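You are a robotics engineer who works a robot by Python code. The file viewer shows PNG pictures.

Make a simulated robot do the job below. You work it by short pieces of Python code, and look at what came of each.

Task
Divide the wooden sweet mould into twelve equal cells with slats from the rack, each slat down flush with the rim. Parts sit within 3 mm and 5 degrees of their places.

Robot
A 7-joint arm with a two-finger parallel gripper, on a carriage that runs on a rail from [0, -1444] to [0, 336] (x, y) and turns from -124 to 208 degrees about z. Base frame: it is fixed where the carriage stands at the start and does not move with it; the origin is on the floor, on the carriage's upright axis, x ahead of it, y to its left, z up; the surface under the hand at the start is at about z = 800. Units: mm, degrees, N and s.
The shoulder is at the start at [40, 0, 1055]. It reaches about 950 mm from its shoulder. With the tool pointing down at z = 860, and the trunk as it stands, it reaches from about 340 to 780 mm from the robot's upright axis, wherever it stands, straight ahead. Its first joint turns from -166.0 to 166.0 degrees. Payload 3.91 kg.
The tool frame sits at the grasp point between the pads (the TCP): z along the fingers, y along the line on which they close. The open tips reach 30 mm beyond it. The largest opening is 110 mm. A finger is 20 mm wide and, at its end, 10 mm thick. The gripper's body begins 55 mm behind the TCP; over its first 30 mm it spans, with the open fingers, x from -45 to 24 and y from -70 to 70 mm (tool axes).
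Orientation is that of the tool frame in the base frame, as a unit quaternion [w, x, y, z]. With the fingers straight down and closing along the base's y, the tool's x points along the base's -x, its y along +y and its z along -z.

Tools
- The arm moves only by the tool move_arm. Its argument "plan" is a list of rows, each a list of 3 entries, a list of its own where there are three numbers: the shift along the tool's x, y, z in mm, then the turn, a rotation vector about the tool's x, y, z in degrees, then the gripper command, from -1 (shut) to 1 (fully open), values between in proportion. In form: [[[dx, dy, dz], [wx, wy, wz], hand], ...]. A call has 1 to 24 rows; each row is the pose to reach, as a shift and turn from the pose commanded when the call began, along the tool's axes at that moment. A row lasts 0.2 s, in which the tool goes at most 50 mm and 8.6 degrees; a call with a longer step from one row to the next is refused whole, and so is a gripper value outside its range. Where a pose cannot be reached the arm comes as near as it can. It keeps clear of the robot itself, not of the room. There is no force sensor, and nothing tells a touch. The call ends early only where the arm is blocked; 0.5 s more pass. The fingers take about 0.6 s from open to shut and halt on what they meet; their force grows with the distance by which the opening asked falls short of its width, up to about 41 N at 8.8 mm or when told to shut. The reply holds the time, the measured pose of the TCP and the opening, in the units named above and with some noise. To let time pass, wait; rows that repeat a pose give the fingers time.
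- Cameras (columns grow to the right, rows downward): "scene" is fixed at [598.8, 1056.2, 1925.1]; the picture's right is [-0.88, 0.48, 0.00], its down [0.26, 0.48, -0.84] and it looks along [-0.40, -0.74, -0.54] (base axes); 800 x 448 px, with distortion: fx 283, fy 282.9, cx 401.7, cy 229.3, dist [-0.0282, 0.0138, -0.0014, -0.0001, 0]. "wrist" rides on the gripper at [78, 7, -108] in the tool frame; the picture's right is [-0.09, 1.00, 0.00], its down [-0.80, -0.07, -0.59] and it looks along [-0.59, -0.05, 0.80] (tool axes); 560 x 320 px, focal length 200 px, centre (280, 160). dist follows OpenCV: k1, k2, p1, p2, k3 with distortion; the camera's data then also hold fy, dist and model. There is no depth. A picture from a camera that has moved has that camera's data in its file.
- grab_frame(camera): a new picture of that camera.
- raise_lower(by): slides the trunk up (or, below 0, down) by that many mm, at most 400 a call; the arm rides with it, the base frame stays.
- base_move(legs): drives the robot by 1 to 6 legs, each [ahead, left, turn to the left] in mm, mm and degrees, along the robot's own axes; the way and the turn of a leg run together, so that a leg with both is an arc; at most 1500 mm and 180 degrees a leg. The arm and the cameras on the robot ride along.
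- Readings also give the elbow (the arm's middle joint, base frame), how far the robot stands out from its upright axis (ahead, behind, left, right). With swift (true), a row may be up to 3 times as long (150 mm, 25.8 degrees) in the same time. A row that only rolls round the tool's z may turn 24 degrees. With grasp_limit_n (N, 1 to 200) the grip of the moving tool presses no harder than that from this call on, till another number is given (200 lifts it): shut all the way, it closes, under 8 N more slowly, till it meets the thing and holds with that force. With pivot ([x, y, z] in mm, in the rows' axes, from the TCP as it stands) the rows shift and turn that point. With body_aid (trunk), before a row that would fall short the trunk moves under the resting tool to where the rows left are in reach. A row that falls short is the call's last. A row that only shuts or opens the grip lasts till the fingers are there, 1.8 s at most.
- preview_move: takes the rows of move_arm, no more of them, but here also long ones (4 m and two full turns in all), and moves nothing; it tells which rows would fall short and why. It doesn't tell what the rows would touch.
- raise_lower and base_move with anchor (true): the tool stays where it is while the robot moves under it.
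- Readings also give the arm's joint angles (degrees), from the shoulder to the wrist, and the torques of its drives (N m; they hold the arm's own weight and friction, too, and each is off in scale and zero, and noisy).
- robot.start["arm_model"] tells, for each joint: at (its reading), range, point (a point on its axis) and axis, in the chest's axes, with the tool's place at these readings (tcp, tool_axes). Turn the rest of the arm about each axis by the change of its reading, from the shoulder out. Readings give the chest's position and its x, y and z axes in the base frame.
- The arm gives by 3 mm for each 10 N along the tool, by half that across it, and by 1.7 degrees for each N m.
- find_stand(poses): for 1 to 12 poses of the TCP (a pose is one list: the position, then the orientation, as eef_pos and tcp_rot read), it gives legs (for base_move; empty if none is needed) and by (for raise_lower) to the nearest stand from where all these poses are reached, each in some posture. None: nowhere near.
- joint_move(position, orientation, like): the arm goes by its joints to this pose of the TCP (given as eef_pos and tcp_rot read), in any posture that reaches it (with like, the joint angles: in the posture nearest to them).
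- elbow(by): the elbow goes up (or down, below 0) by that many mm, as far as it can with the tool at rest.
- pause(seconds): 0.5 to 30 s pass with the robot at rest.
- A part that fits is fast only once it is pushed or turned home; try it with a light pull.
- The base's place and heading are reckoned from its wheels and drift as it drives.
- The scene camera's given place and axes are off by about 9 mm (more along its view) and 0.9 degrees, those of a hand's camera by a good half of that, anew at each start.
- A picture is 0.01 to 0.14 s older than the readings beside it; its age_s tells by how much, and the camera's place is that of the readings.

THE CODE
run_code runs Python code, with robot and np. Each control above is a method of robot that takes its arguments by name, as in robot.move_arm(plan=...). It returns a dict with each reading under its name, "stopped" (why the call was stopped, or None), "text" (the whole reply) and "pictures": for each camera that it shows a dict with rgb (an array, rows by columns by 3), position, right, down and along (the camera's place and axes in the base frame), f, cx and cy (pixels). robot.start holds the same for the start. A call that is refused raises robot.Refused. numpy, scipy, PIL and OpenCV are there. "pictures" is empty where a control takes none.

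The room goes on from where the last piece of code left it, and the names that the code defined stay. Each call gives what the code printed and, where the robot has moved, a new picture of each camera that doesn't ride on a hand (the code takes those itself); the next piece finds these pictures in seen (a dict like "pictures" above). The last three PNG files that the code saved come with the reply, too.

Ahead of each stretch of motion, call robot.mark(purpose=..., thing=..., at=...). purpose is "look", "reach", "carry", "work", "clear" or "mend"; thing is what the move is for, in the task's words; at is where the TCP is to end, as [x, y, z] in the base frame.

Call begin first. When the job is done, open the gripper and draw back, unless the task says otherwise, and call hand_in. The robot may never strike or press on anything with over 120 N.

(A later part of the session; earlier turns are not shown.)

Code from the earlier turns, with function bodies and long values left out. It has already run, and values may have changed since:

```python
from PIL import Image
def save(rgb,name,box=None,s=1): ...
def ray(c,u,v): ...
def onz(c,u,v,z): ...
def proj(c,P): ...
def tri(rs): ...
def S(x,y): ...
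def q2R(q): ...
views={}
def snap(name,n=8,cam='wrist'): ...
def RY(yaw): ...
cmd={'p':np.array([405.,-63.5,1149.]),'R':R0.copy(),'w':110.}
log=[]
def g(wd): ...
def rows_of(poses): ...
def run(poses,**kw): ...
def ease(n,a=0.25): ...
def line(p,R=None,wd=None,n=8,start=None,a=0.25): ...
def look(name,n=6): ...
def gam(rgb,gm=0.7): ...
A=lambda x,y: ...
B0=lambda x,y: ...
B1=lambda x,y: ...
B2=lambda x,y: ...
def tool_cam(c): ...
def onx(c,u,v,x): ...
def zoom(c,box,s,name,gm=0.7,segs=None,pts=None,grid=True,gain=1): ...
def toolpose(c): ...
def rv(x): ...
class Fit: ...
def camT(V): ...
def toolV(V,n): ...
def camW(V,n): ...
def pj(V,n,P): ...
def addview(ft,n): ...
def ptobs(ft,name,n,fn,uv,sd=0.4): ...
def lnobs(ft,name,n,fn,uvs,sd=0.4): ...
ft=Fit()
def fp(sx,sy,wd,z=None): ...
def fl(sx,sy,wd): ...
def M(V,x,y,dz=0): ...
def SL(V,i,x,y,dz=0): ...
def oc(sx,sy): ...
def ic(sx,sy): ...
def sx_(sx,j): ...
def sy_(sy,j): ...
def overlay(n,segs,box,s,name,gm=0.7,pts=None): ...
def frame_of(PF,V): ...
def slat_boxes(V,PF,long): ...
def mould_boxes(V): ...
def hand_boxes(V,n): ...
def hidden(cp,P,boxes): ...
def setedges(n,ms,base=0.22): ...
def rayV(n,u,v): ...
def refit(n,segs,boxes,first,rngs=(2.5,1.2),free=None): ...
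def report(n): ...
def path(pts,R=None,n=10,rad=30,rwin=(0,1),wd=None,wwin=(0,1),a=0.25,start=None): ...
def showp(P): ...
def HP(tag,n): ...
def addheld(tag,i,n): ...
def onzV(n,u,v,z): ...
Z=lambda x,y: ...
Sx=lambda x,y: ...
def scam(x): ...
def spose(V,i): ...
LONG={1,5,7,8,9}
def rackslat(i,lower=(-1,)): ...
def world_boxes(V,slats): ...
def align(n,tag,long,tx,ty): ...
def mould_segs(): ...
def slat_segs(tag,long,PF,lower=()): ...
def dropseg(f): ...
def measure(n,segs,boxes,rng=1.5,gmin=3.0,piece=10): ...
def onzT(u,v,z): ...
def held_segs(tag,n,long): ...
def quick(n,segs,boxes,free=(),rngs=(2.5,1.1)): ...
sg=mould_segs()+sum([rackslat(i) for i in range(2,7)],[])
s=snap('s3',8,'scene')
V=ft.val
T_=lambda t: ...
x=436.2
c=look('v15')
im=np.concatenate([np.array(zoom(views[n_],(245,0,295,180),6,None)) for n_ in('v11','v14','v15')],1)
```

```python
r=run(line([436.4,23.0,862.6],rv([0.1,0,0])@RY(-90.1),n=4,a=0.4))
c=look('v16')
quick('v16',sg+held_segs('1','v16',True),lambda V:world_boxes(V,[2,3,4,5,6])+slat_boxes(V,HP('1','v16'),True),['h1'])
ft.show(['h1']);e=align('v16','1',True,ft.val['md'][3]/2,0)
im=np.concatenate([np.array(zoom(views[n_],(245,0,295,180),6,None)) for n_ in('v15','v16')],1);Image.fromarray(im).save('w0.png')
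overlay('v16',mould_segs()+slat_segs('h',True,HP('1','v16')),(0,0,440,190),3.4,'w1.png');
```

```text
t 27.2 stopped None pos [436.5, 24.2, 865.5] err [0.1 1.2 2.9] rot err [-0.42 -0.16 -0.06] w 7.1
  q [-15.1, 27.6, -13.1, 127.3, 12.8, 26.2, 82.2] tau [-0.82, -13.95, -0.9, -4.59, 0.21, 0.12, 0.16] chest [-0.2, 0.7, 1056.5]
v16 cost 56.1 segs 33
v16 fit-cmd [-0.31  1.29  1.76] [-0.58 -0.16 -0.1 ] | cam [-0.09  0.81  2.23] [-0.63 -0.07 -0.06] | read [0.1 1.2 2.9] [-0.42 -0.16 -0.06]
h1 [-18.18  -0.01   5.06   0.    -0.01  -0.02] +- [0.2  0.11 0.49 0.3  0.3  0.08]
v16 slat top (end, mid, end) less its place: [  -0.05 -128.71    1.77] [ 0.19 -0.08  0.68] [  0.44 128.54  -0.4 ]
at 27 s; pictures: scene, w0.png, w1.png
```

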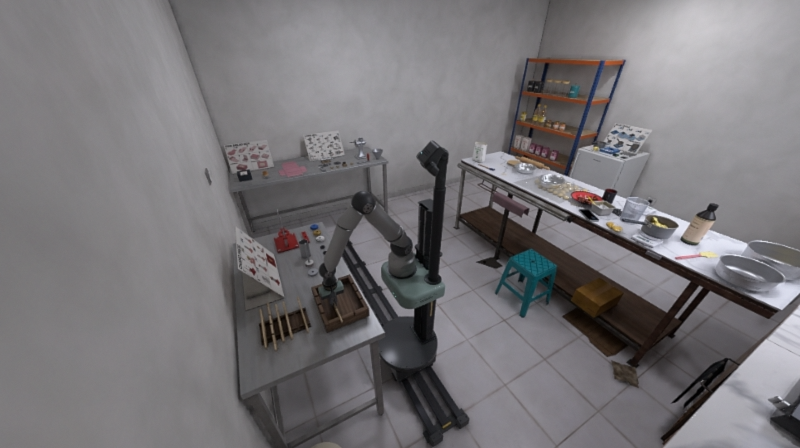

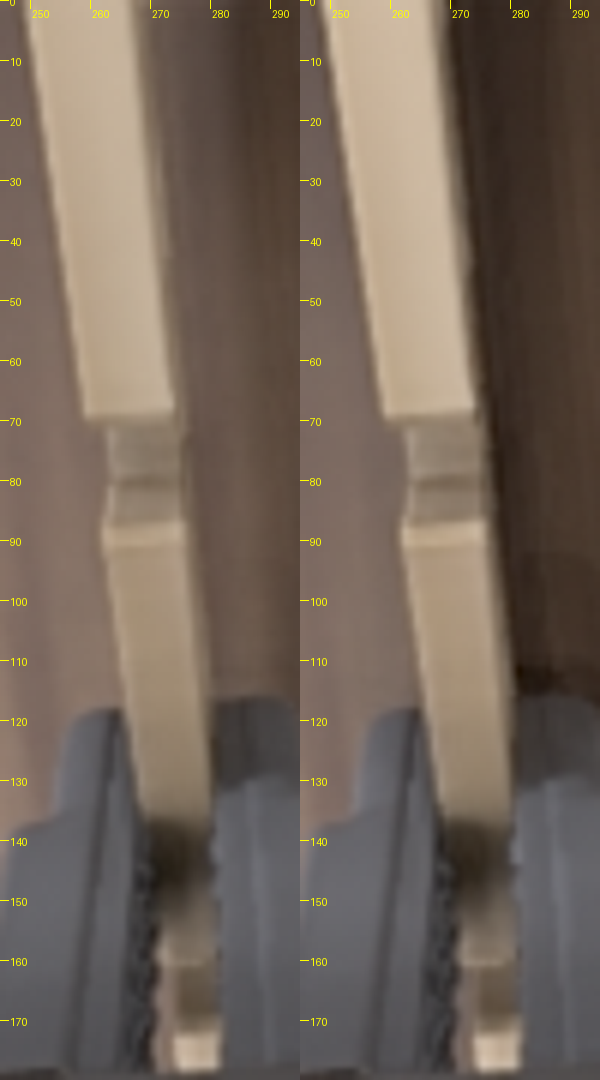

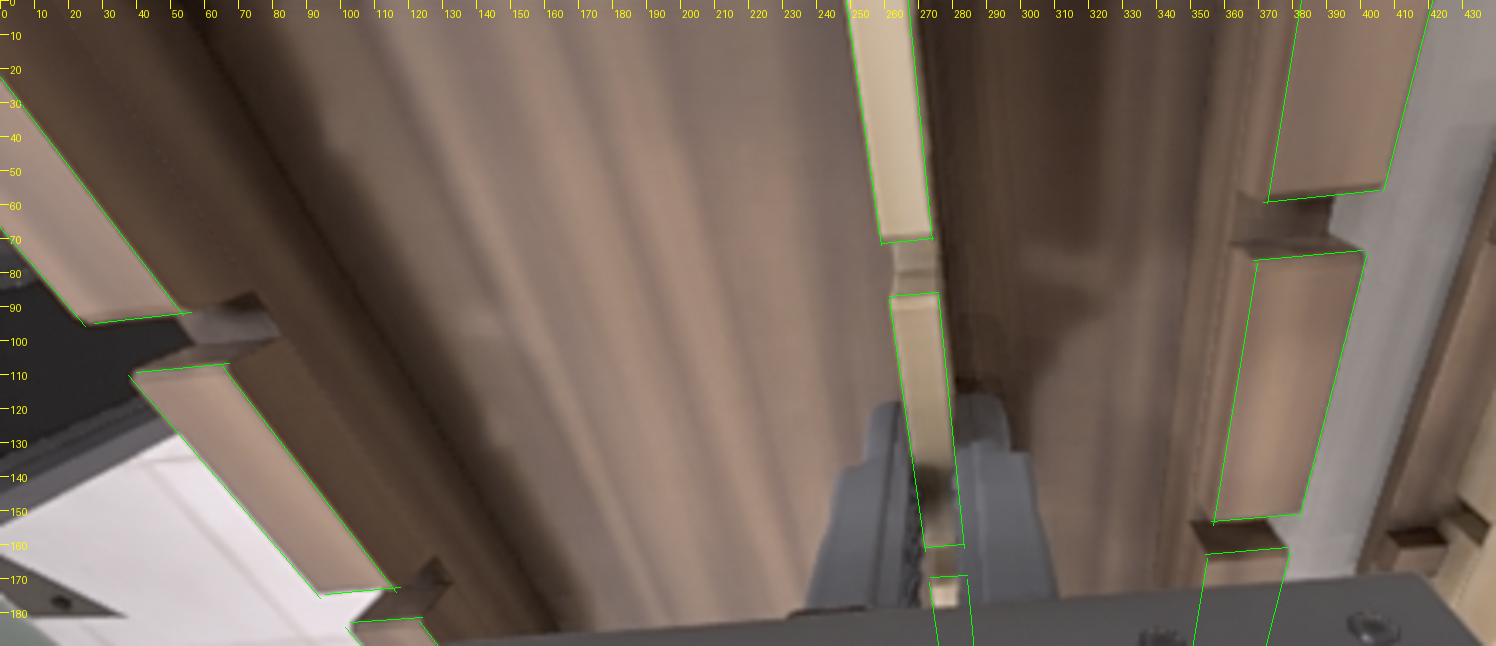

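```python
V=ft.val;print(spose(V,5))
robot.mark(purpose='clear',thing='long slat',at=[436,23,905])
p0=cmd['p'].copy();Ra=cmd['R']
r=run([(p0,Ra,22)])
robot.mark(purpose='reach',thing='second long slat',at=[731.5,24,847])
r=run(path([[436.4,23,912],[731.6,24,912],[731.6,24,888]],RY(-90.1),n=12,rad=[30,24],wd=20))
c=look('v17');addview(ft,'v17')
sg=mould_segs()+sum([rackslat(i,lower=(1,) if i<4 else ()) for i in range(2,7)],[])
quick('v17',sg,lambda V:world_boxes(V,[2,3,4,5,6]),['o5','o4','o6'],rngs=(3,1.5,1.0))
V=ft.val;p,R=toolV(V,'v17');print('slat in tool',[R.T@(SL(V,5,0,y)-p) for y in(-100,0,100)],spose(V,5))
overlay('v17',sg,(0,0,440,190),3.4,'w0.png');
s=snap('s4',8,'scene');zoom(s,(295,268,380,345),13,'s0.png',gain=1.5,gm=0.8);
```

```text
[731.51   5.68  -0.17 842.29   0.  ]
t 27.8 stopped None pos [436.2, 24.2, 863.2] err [-0.2  1.2  0.6] rot err [ 0.14  0.08 -0.22] w 22.1
  q [-14.2, 27.7, -12.4, 127.2, 13.4, 26.4, 81.3] tau [0.34, -15.24, -0.59, -4.27, 0.12, 0.03, 0.02] chest [-0.2, 0.6, 1056.4]
t 30.6 stopped None pos [731.3, 24.4, 889.5] err [-0.3  0.4  1.5] rot err [ 0.16  0.32 -0.06] w 20.5
  q [-8.0, 61.2, -13.8, 54.0, 13.3, 66.4, 86.0] tau [-0.27, -26.88, -1.6, -7.48, 0.08, -0.03, 0.0] chest [-0.1, 0.6, 1056.4]
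v17 cost 93.9 segs 41
v17 fit-cmd [-0.38 -0.07  0.42] [ 0.03  0.4  -0.09] | cam [0.71 0.23 1.86] [ 0.06  0.36 -0.05] | read [-0.3  0.4  1.5] [ 0.16  0.32 -0.06]
slat in tool [array([-118.26,    1.11,   46.07]), array([-18.26,   0.9 ,  46.12]), array([81.74,  0.69, 46.17])] [731.74   5.69  -0.07 842.29   0.  ]
at 31 s; pictures: scene, w0.png, s0.png
```

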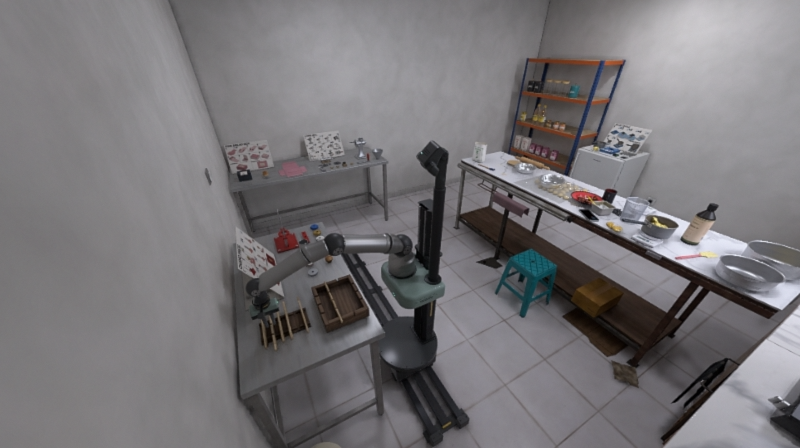

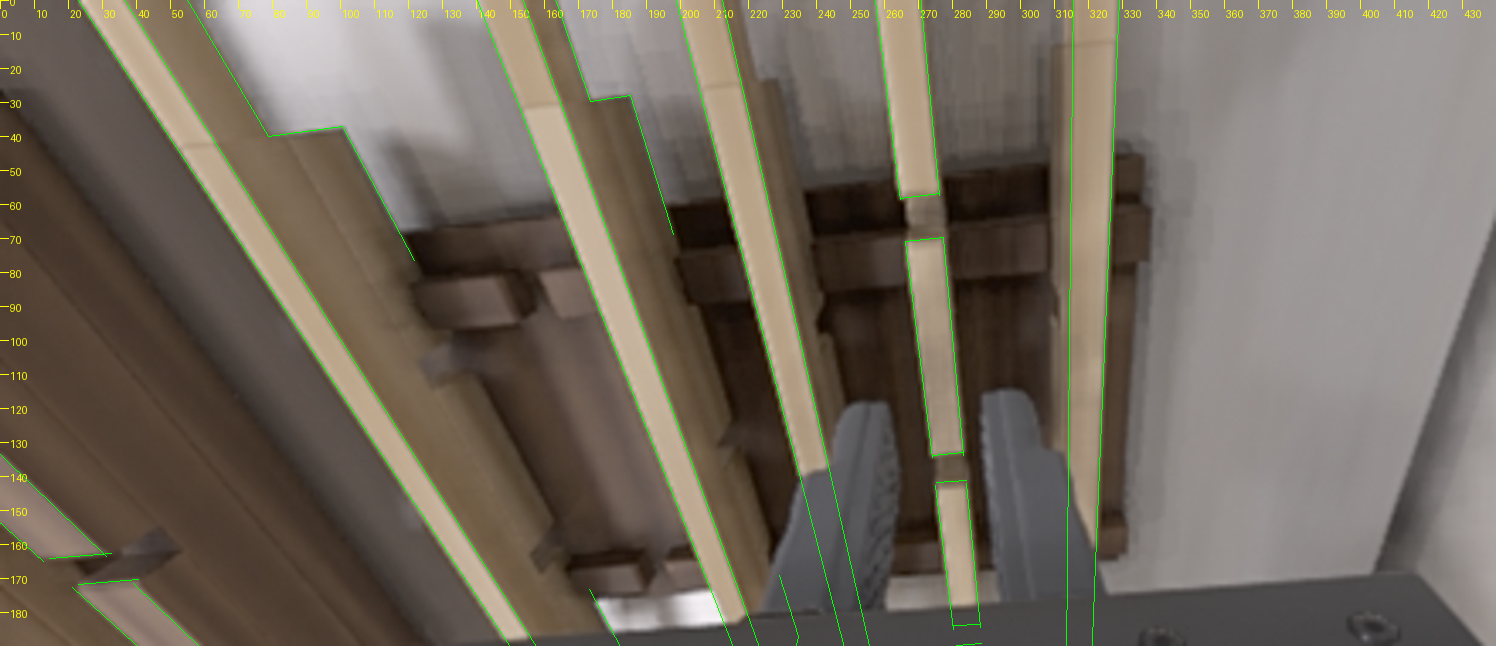

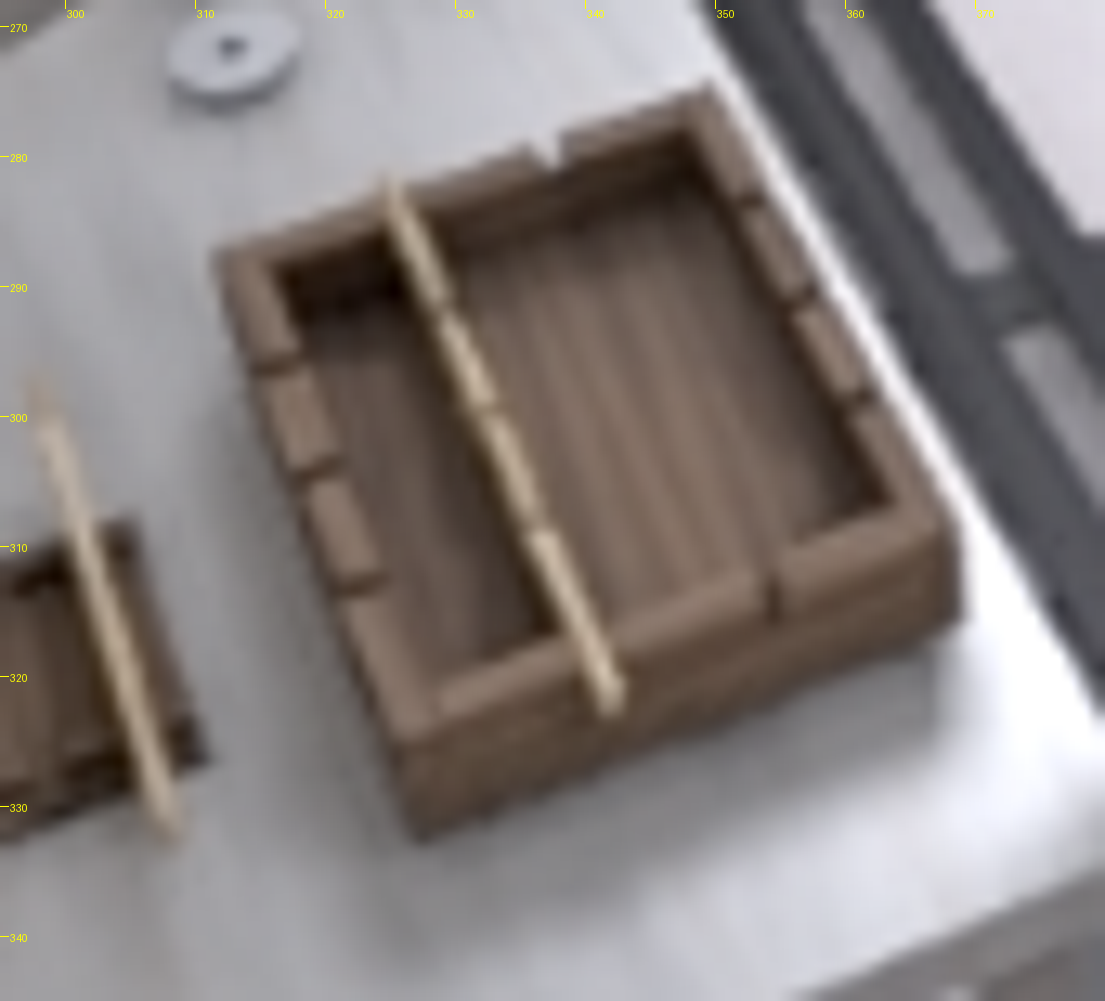

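```python
rail=onzV('v17',290,82,818);print('rail edge',rail)
assert rail[1]>40
Rg=rv([0,-0.25,0])@RY(-90.0);pg=np.array([732.1,24,846.6])
r=run(line(pg,Rg,20,n=4,a=0.4)+[(pg,Rg,20),(pg,Rg,0)])
c=look('v18');addview(ft,'v18')
sg=mould_segs()+sum([rackslat(i,lower=(1,) if i<4 else ()) for i in (2,3,4,6)],[])
quick('v18',sg,lambda V:world_boxes(V,[2,3,4,5,6]),[],rngs=(3,1.5,1.0));addheld('2',5,'v18')
im=np.concatenate([np.array(overlay(n_,slat_segs('h',True,HP(t_,n_)),(245,0,295,180),6,None)) for n_,t_ in(('v9','1'),('v18','2'))],1);Image.fromarray(im).save('w0.png')
```

```text
rail edge [745.18  47.58 818.  ]
t 32.3 stopped None pos [730.8, 25.2, 847.1] err [-1.3  1.2  0.5] rot err [-0.16  0.09 -0.16] w 7.6
  q [-8.1, 64.3, -13.5, 54.9, 13.6, 62.0, 85.8] tau [0.21, -26.38, -1.6, -7.2, 0.11, -0.01, 0.06] chest [-0.2, 0.6, 1056.4]
v18 cost 121.7 segs 23
v18 fit-cmd [-0.66 -0.34 -0.25] [-0.25  0.11 -0.15] | cam [ 0.41 -0.05  0.92] [-0.25  0.05 -0.19] | read [-1.3  1.2  0.5] [-0.16  0.09 -0.16]
held offset [-17.95   0.33   4.14] dir [ 1. -0. -0.]
at 32 s; pictures: scene, w0.png
```

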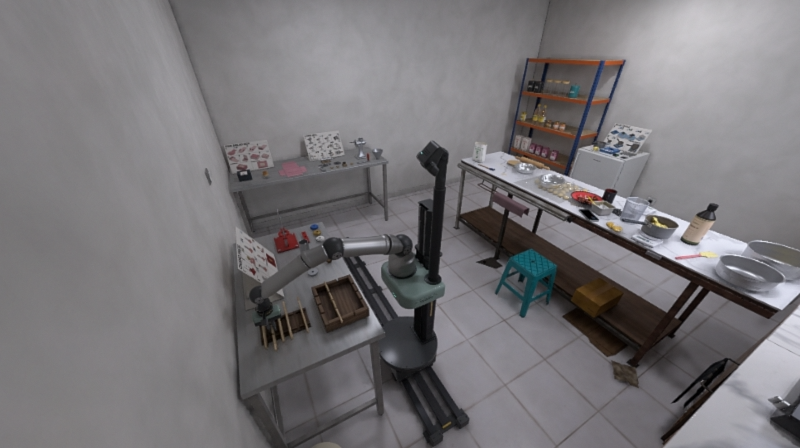

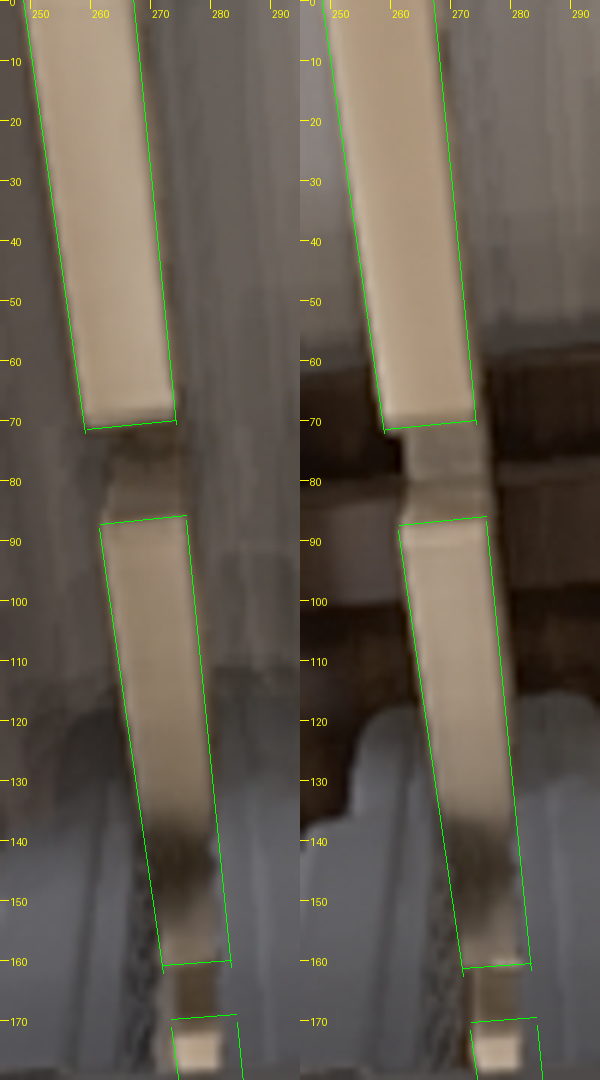

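```python
ft.val['h2'][1]=0;ft.pr['h2'][0][1]=0;ft.pr['h2'][1][0]=0.3
robot.mark(purpose='carry',thing='second long slat',at=[370.3,23,863])
P=path([[732.1,24,924],[370.5,22.8,924],[370.5,22.8,902]],RY(-90.1),n=18,rad=[32,20],rwin=(.2,.6),a=0.25)
r=run(P)
c=look('v19');addview(ft,'v19')
ft.par('s9',[435.85,6.1,-0.07,858.8,0],[.5,1,.2,1.5,1.5])
sg=mould_segs()+rackslat(9,())+rackslat(2)
if r['width']>5:
    quick('v19',sg+held_segs('2','v19',True),lambda V:world_boxes(V,[2,3,4,6,9])+slat_boxes(V,HP('2','v19'),True),['h2','s9'],rngs=(3,1.5,1.0));ft.show(['h2','s9','m'])
    e=align('v19','2',True,-ft.val['md'][3]/2,0)
overlay('v19',sg+slat_segs('h',True,HP('2','v19')),(120,0,520,190),3.8,'w0.png');
im=np.concatenate([np.array(overlay(n_,slat_segs('h',True,HP(t_,n_)),(245,0,295,180),6,None)) for n_,t_ in(('v11','1'),('v19','2'))],1);Image.fromarray(im).save('w1.png')
```

```text
t 36.3 stopped None pos [370.8, 24.6, 901.7] err [ 0.3  1.8 -0.3] rot err [ 0.08  0.08 -0.06] w 7.6
  q [-17.7, 15.9, -14.7, 138.1, 9.1, 26.8, 85.4] tau [-0.11, -11.7, -0.85, -4.35, -0.01, 0.11, 0.05] chest [-0.0, 0.6, 1056.9]
v19 cost 32.9 segs 40
v19 fit-cmd [0.66 1.83 0.27] [ 0.06  0.2  -0.08] | cam [-0.25  0.73  0.44] [ 0.06  0.13 -0.12] | read [ 0.3  1.8 -0.3] [ 0.08  0.08 -0.06]
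h2 [-17.95   0.15   4.22  -0.     0.23   0.05] +- [0.3  0.14 0.69 0.3  0.3  0.09]
s9 [436.22   6.21  -0.19 858.86   0.  ] +- [0.2  0.2  0.07 0.5  1.5 ]
m [403.01   6.19  -0.07 858.76] +- [0.24 0.32 0.08 0.68]
v19 slat top (end, mid, end) less its place: [   0.7  -128.18   38.61] [ 1.06  0.46 39.26] [  1.42 129.09  39.91]
at 36 s; pictures: scene, w0.png, w1.png
```

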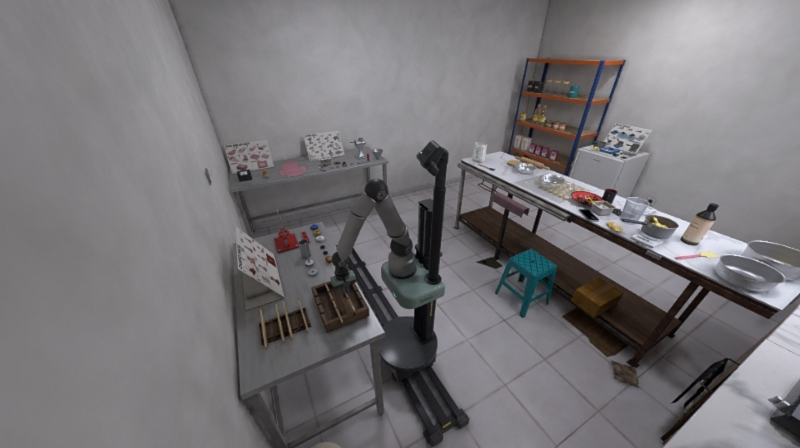

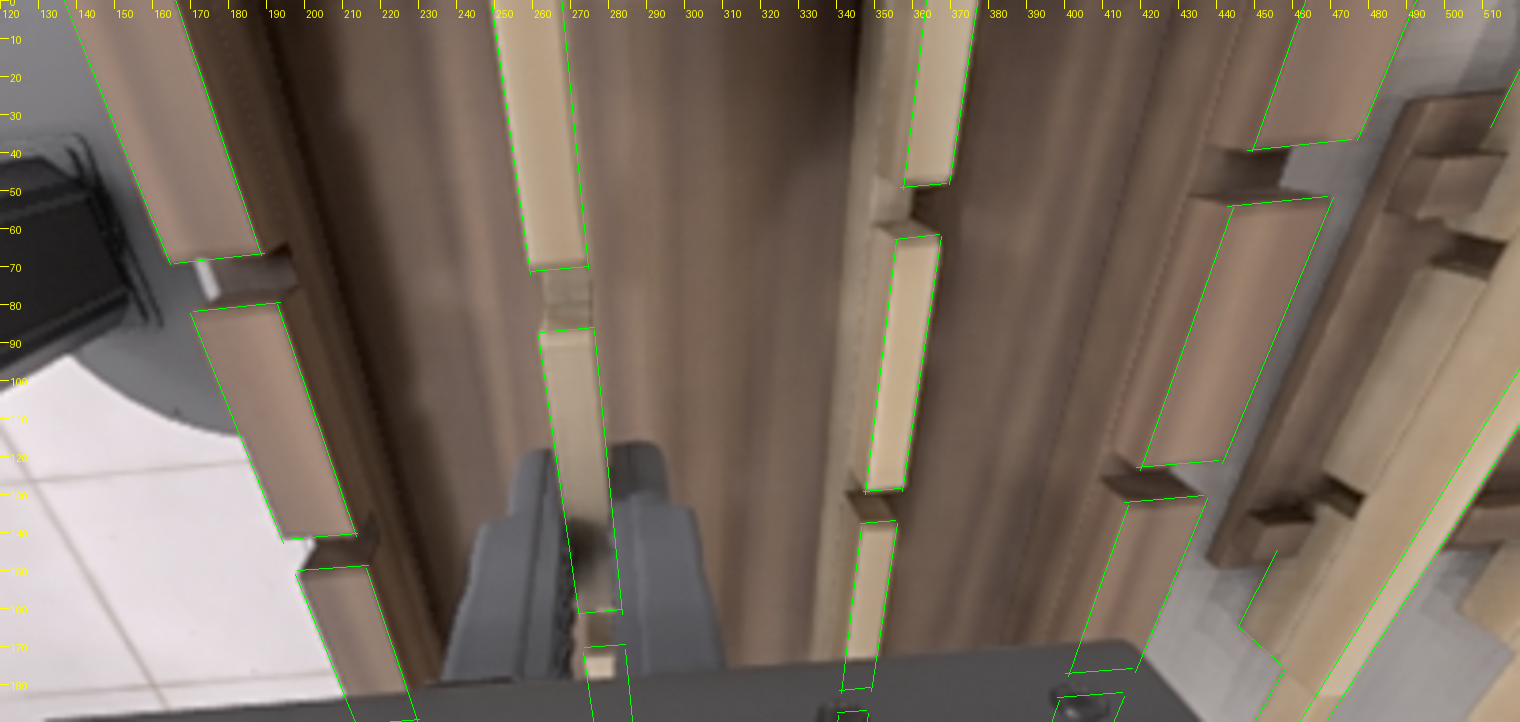

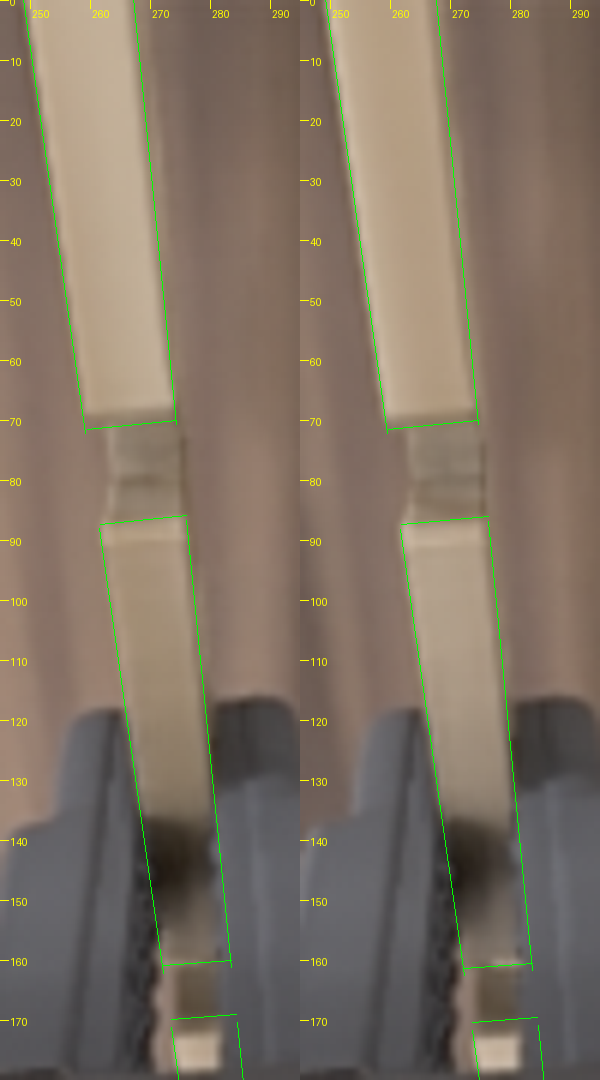

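```python
Ri=rv([-0.2,0,0])@RY(-89.95)
p1=cmd['p']+[-0.9,-1.0,-1.5]
r=run([(p1,Ri,0)]+line(cmd['p']+[-0.9,-1.0,-14.3],Ri,n=3,a=0.4,start=(p1,Ri,0)))
def check2(n):
    look(n)
    quick(n,sg+held_segs('2',n,True),lambda V:world_boxes(V,[2,3,4,6,9])+slat_boxes(V,HP('2',n),True),['h2'],rngs=(3,1.5,1.0));ft.show(['h2'])
    im=np.concatenate([np.array(overlay(n_,slat_segs('h',True,HP('2',n_)),(245,0,295,180),5,None)) for n_ in('v19',n)],1);Image.fromarray(im).save('w1.png')
    return align(n,'2',True,-ft.val['md'][3]/2,0)
e=check2('v20')
```

```text
t 37.3 stopped None pos [368.8, 22.0, 886.8] err [-0.8  0.2 -0.9] rot err [0.2  0.   0.27] w 7.6
  q [-16.5, 18.0, -13.8, 138.8, 10.4, 24.0, 83.5] tau [-0.01, -11.52, -0.77, -3.39, 0.28, 0.33, 0.22] chest [-0.1, 0.6, 1056.9]
v20 cost 34.6 segs 38
v20 fit-cmd [-0.26  0.3   0.51] [0.1  0.06 0.14] | cam [0.21 1.22 0.8 ] [ 0.12 -0.05  0.18] | read [-0.8  0.2 -0.9] [0.2  0.   0.27]
h2 [-17.95   0.14   4.22  -0.     0.25   0.01] +- [0.3  0.14 0.68 0.3  0.3  0.09]
v20 slat top (end, mid, end) less its place: [  -0.07 -130.72   24.94] [-0.64 -2.09 25.26] [ -1.22 126.54  25.58]
at 37 s; pictures: scene, w1.png
```

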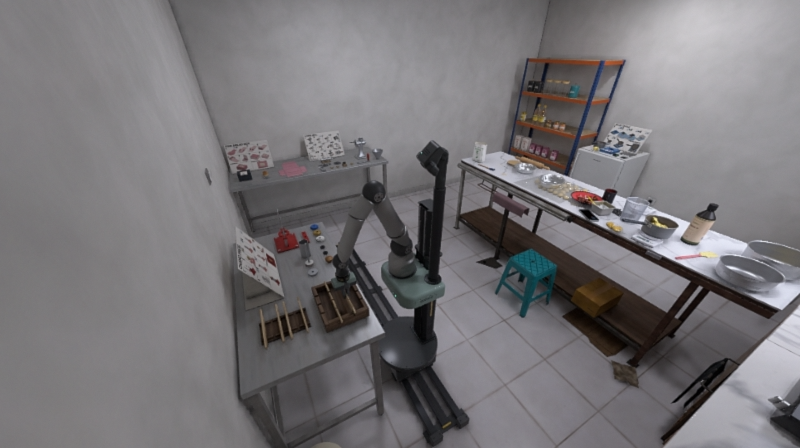

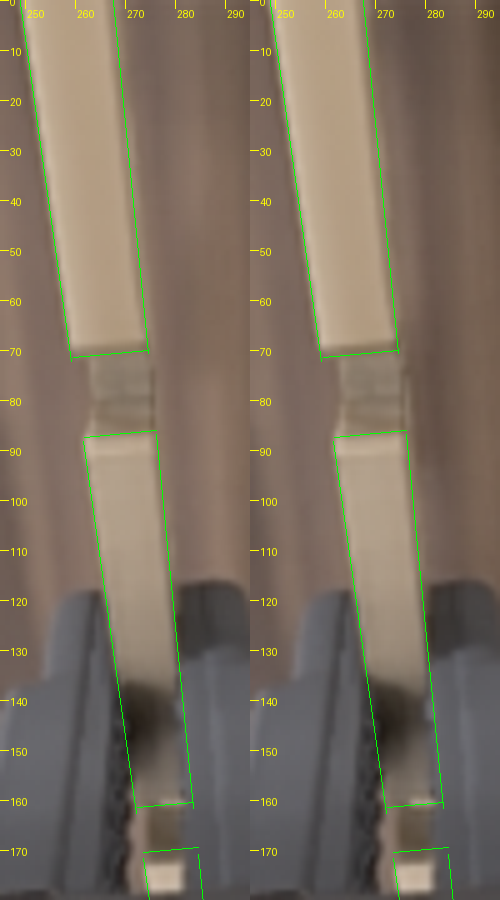

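```python
Ri=rv([-0.2,0,0])@RY(-90.15)
p1=cmd['p']+[0.55,1.65,-0.5]
r=run([(p1,Ri,0),(p1+[0,0,-2],Ri,0),(p1+[0,0,-5.5],Ri,0),(p1+[0,0,-7.8],Ri,0)])
e=check2('v21')
```

```text
t 38.4 stopped None pos [371.4, 24.2, 880.6] err [1.25 0.75 1.2 ] rot err [ 0.28  0.08 -0.01] w 7.6
  q [-16.0, 19.4, -13.1, 138.6, 11.5, 22.9, 83.1] tau [0.11, -12.14, -0.38, -3.91, 0.09, -0.02, 0.04] chest [-0.1, 0.6, 1056.9]
v21 cost 34.8 segs 38
v21 fit-cmd [0.71 0.52 0.88] [ 0.25  0.18 -0.1 ] | cam [-1.14  0.55  0.82] [ 0.34  0.13 -0.1 ] | read [1.25 0.75 1.2 ] [ 0.28  0.08 -0.01]
h2 [-17.95   0.11   4.2   -0.     0.25  -0.  ] +- [0.3  0.14 0.68 0.3  0.3  0.09]
v21 slat top (end, mid, end) less its place: [   0.3  -128.84   16.63] [ 0.7  -0.21 17.3 ] [  1.1  128.42  17.97]
at 38 s; pictures: scene, w1.png
```

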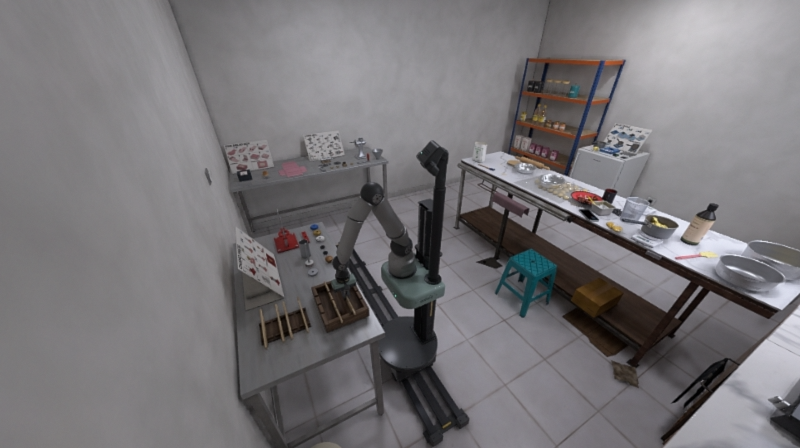

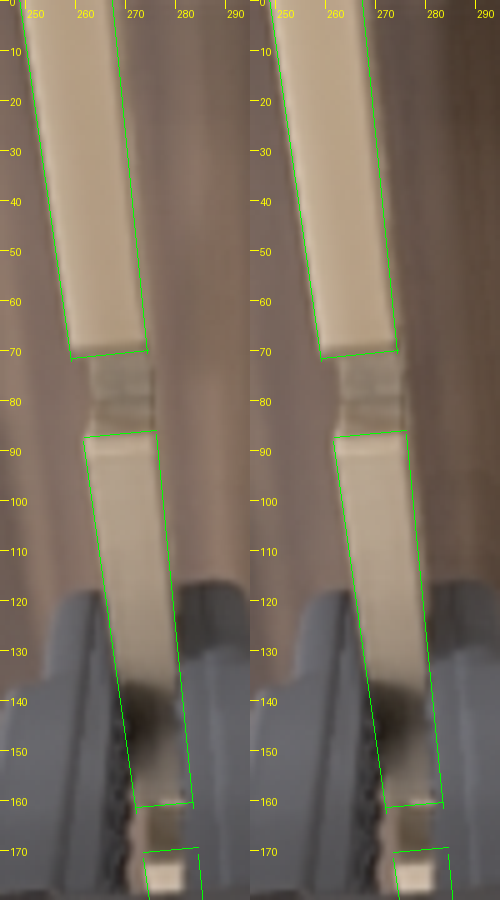

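```python
Ri=rv([-0.3,0,0])@RY(-90.05)
p1=cmd['p']+[-0.5,0,-2]
r=run([(p1,Ri,0)]+line(cmd['p']+[-0.5,0,-17.3],Ri,n=4,a=0.4,start=(p1,Ri,0)))
e=check2('v22')
overlay('v22',sg+slat_segs('h',True,HP('2','v22')),(120,0,520,190),3.8,'w0.png');
```

```text
t 39.6 stopped None pos [369.5, 23.5, 862.4] err [-0.15  0.05  0.3 ] rot err [ 0.14 -0.16 -0.11] w 7.6
  q [-15.1, 22.1, -11.9, 139.0, 12.7, 19.8, 82.2] tau [1.4, -12.92, -0.71, -2.7, 0.04, 0.14, -0.14] chest [-0.1, 0.7, 1057.0]
v22 cost 36.9 segs 29
v22 fit-cmd [0.59 0.68 1.56] [ 0.01 -0.04 -0.06] | cam [-0.28 -0.74  1.03] [-0.02 -0.07  0.  ] | read [-0.15  0.05  0.3 ] [ 0.14 -0.16 -0.11]
h2 [-17.95   0.13   4.22  -0.     0.24   0.03] +- [0.3  0.14 0.68 0.3  0.3  0.09]
v22 slat top (end, mid, end) less its place: [   0.  -128.7    0.9] [ 0.17 -0.07  0.77] [  0.33 128.56   0.65]
at 40 s; pictures: scene, w1.png, w0.png
```

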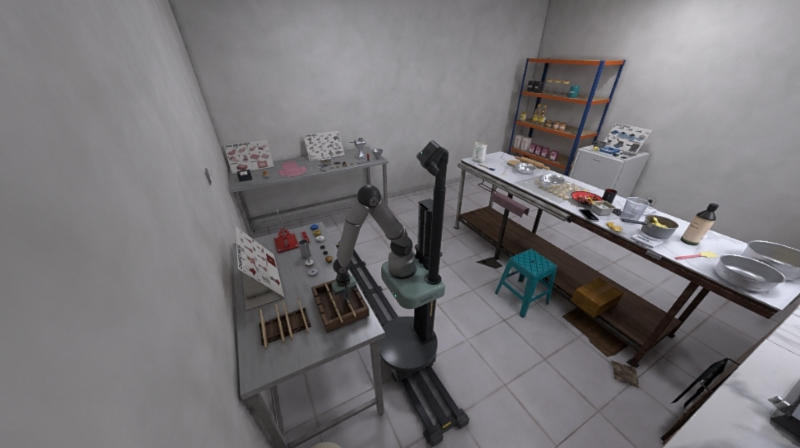

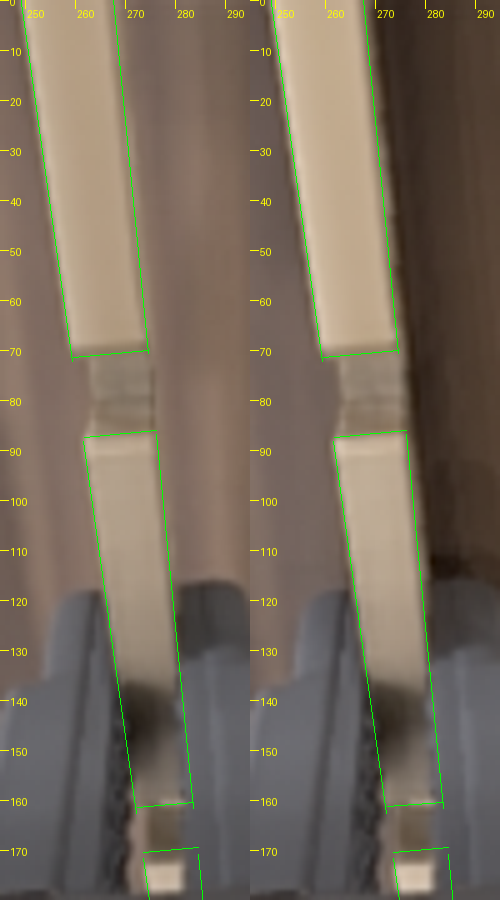

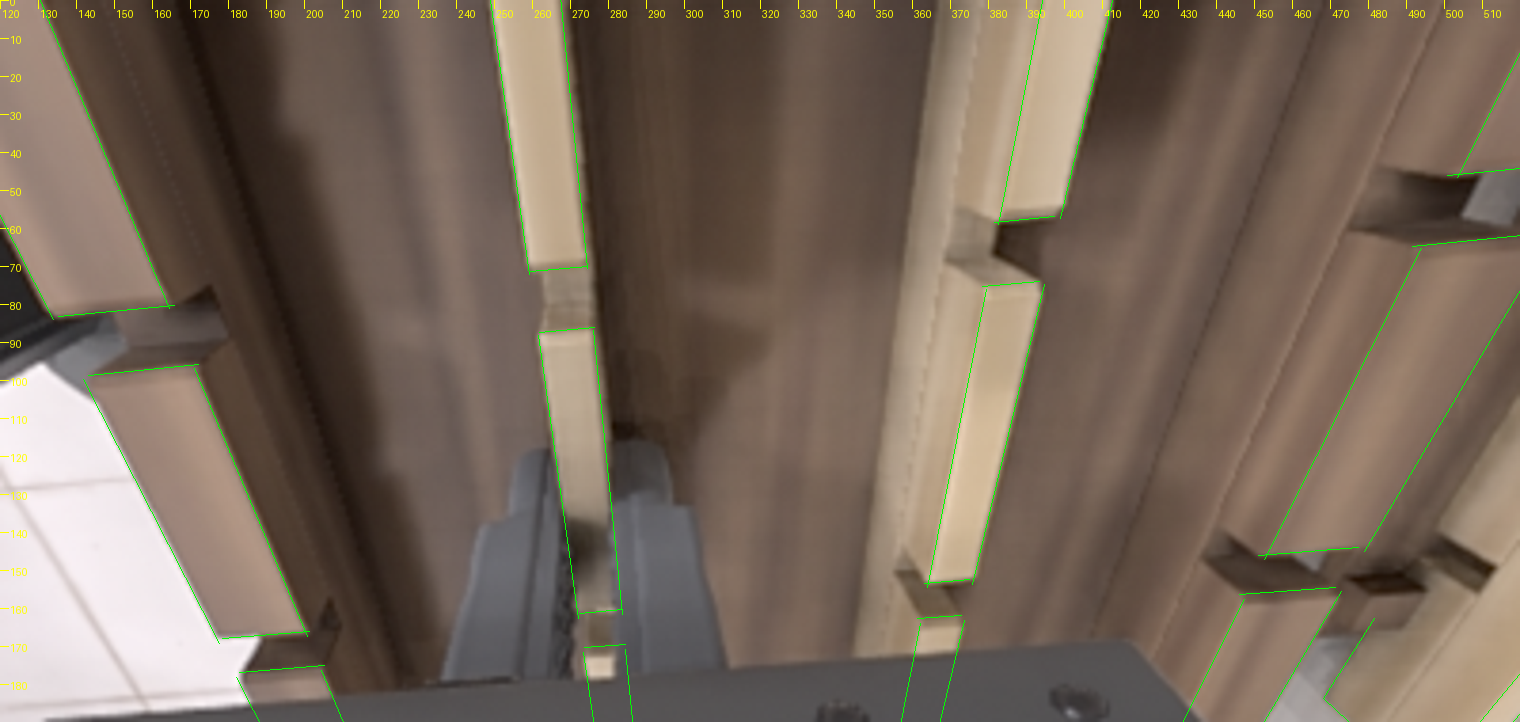

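```python
robot.mark(purpose='clear',thing='second long slat',at=[370,23,905])
r=run([(cmd['p'].copy(),cmd['R'],22)])
s=spose(ft.val,2);print(s)
robot.mark(purpose='reach',thing='first short slat',at=[588,20,847])
r=run(path([[370,23,912],[588.1,20,912],[588.1,20,888]],RY(-90.1),n=10,rad=[30,24],wd=20))
c=look('v23');addview(ft,'v23')
ft.par('s10',[370.2,6.1,-0.07,858.8,0],[.5,1,.2,1.5,1.5]);LONG.add(10)
ft.par('seam',[89.0],1.0)
def seam_seg(tag,PF,s=1): return [('%sseam%d'%(tag,s),lambda V:(PF(V,-4,s*V['seam'][0],0),PF(V,4,s*V['seam'][0],0)))]
def rseam(i): return seam_seg('s%d'%i,lambda V,x,y,dz:SL(V,i,x,y,dz))
sg=mould_segs()+rackslat(2,())+sum([rackslat(i) for i in(3,4,6)],[])+rackslat(9,())+rackslat(10,())
quick('v23',sg,lambda V:world_boxes(V,[2,3,4,6,9,10]),['o2'],rngs=(3,1.5,1.0))
V=ft.val;p,R=toolV(V,'v23');print('slat in tool',[R.T@(SL(V,2,0,y)-p) for y in(-100,0,100)],spose(V,2))
overlay('v23',sg+rseam(2)+rseam(3)+rseam(4)+rseam(6),(0,0,560,190),2.8,'w0.png');
zoom(c,(240,0,480,60),6,'w1.png')
s=snap('s5',8,'scene');zoom(s,(295,268,380,345),13,'s0.png',gain=1.5,gm=0.8);
```

```text
t 40.1 stopped None pos [369.8, 23.2, 863.0] err [ 0.15 -0.25  0.9 ] rot err [ 0.14 -0.16 -0.11] w 22.3
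  q [-15.0, 22.3, -11.8, 139.0, 12.8, 19.5, 82.0] tau [-0.33, -12.23, -0.65, -4.1, 0.0, 0.03, 0.13] chest [-0.2, 0.6, 1056.9]
[588.     5.99  -0.11 842.29   0.  ]
t 42.7 stopped None pos [585.9, 20.0, 889.2] err [-2.2  0.   1.2] rot err [-0.08  0.08 -0.06] w 20.4
  q [-12.2, 40.0, -13.8, 96.7, 12.5, 44.9, 82.7] tau [-0.12, -20.64, -1.6, -6.0, 0.07, -0.07, 0.04] chest [-0.2, 0.6, 1056.9]
v23 cost 54.0 segs 60
v23 fit-cmd [-1.7   0.05  0.9 ] [-0.14 -0.03 -0.08] | cam [-0.72  0.41  1.01] [-0.    0.07 -0.04] | read [-2.2  0.   1.2] [-0.08  0.08 -0.06]
slat in tool [array([-114.01,    1.71,   46.89]), array([-14.01,   1.48,  46.65]), array([85.99,  1.26, 46.41])] [587.87   5.92  -0.05 842.29   0.  ]
at 43 s; pictures: scene, w0.png, w1.png, s0.png
```

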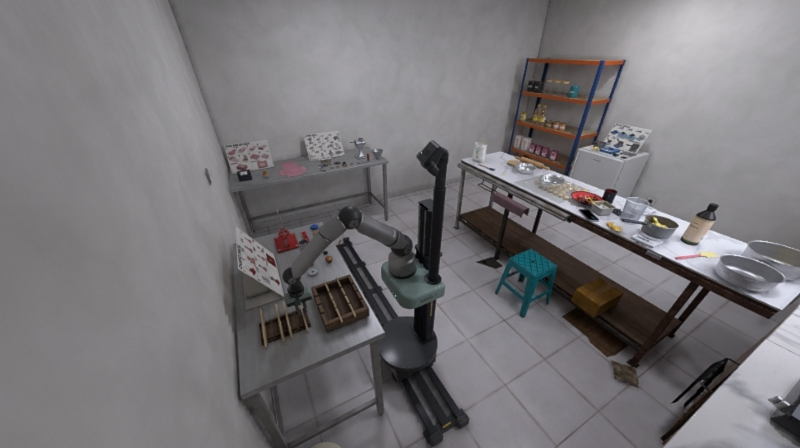

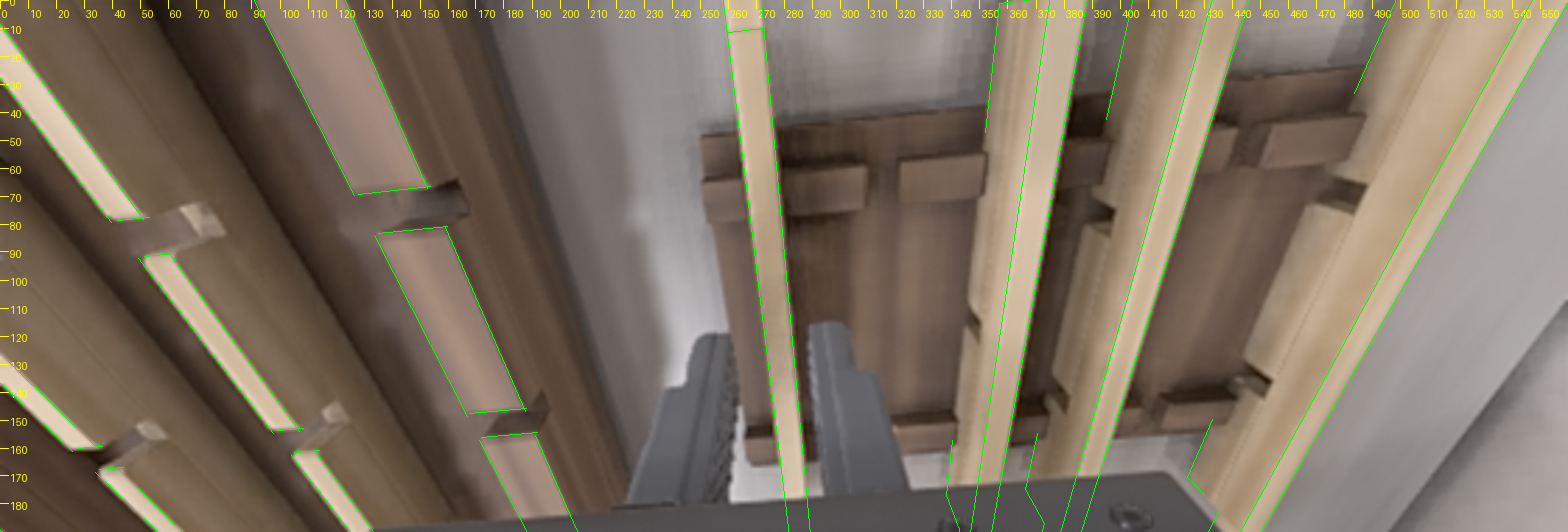

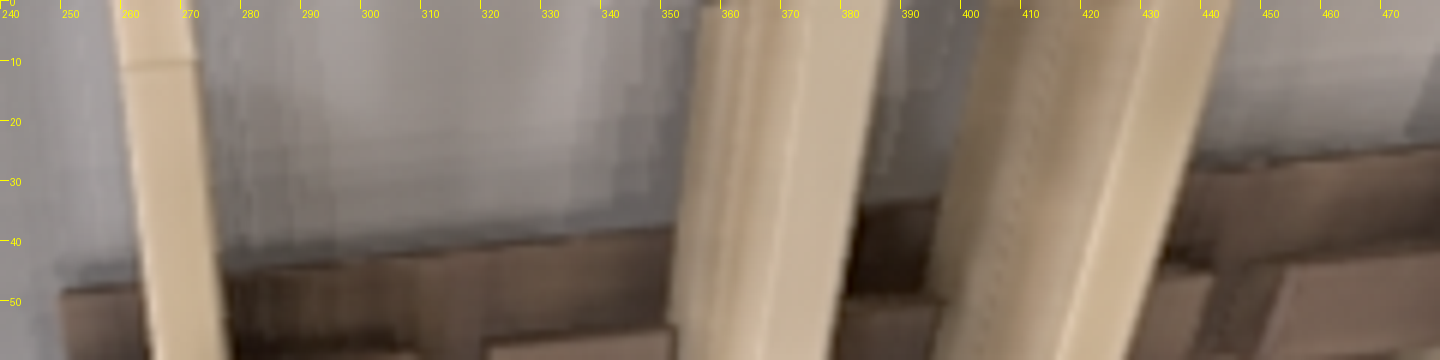

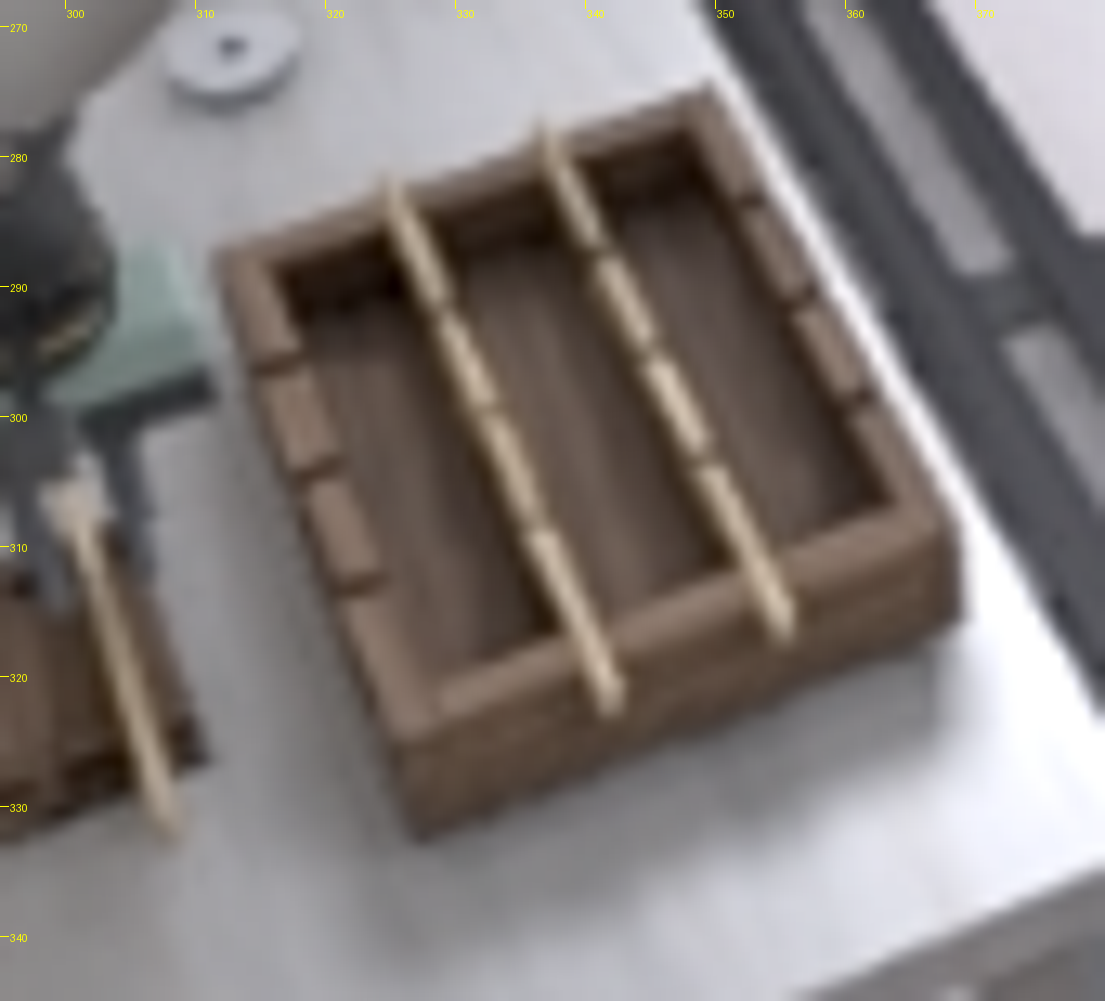

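```python
def notch_segs(i,side=-1):
    L=[]
    for j in(-1,1):
        def P_(V,y,dz,j=j): return SL(V,i,side*4,j*V['md'][3]/2+y,dz)
        for a,b in[((-4.4,-35),(-4.4,-17.6)),((-4.4,-17.6),(4.4,-17.6)),((4.4,-17.6),(4.4,-35))]:
            L.append(('n',lambda V,a=a,b=b,P_=P_:(P_(V,*a),P_(V,*b))))
    return L
overlay('v23',notch_segs(4)+notch_segs(6),(340,40,510,170),8,'w0.png')
overlay('v4',notch_segs(2),(385,20,470,140),8,'w1.png')
quick('v23',sg,lambda V:world_boxes(V,[2,3,4,6,9,10]),['o2','s9','s10'],rngs=(1.5,1.0));ft.show(['s9','s10','m'])
```

```text
v23 cost 46.7 segs 60
v23 fit-cmd [-1.67  0.11  0.95] [-0.12 -0.01 -0.08] | cam [-0.72  0.41  1.01] [-0.    0.07 -0.04] | read [-2.2  0.   1.2] [-0.08  0.08 -0.06]
s9 [435.89   6.29  -0.19 858.69   0.  ] +- [0.36 0.16 0.08 0.32 1.5 ]
s10 [370.34   5.62  -0.21 859.02   0.  ] +- [0.49 0.31 0.15 0.32 1.5 ]
m [403.01   6.19  -0.07 858.76] +- [0.24 0.32 0.08 0.68]
at 43 s; pictures: w0.png, w1.png
```

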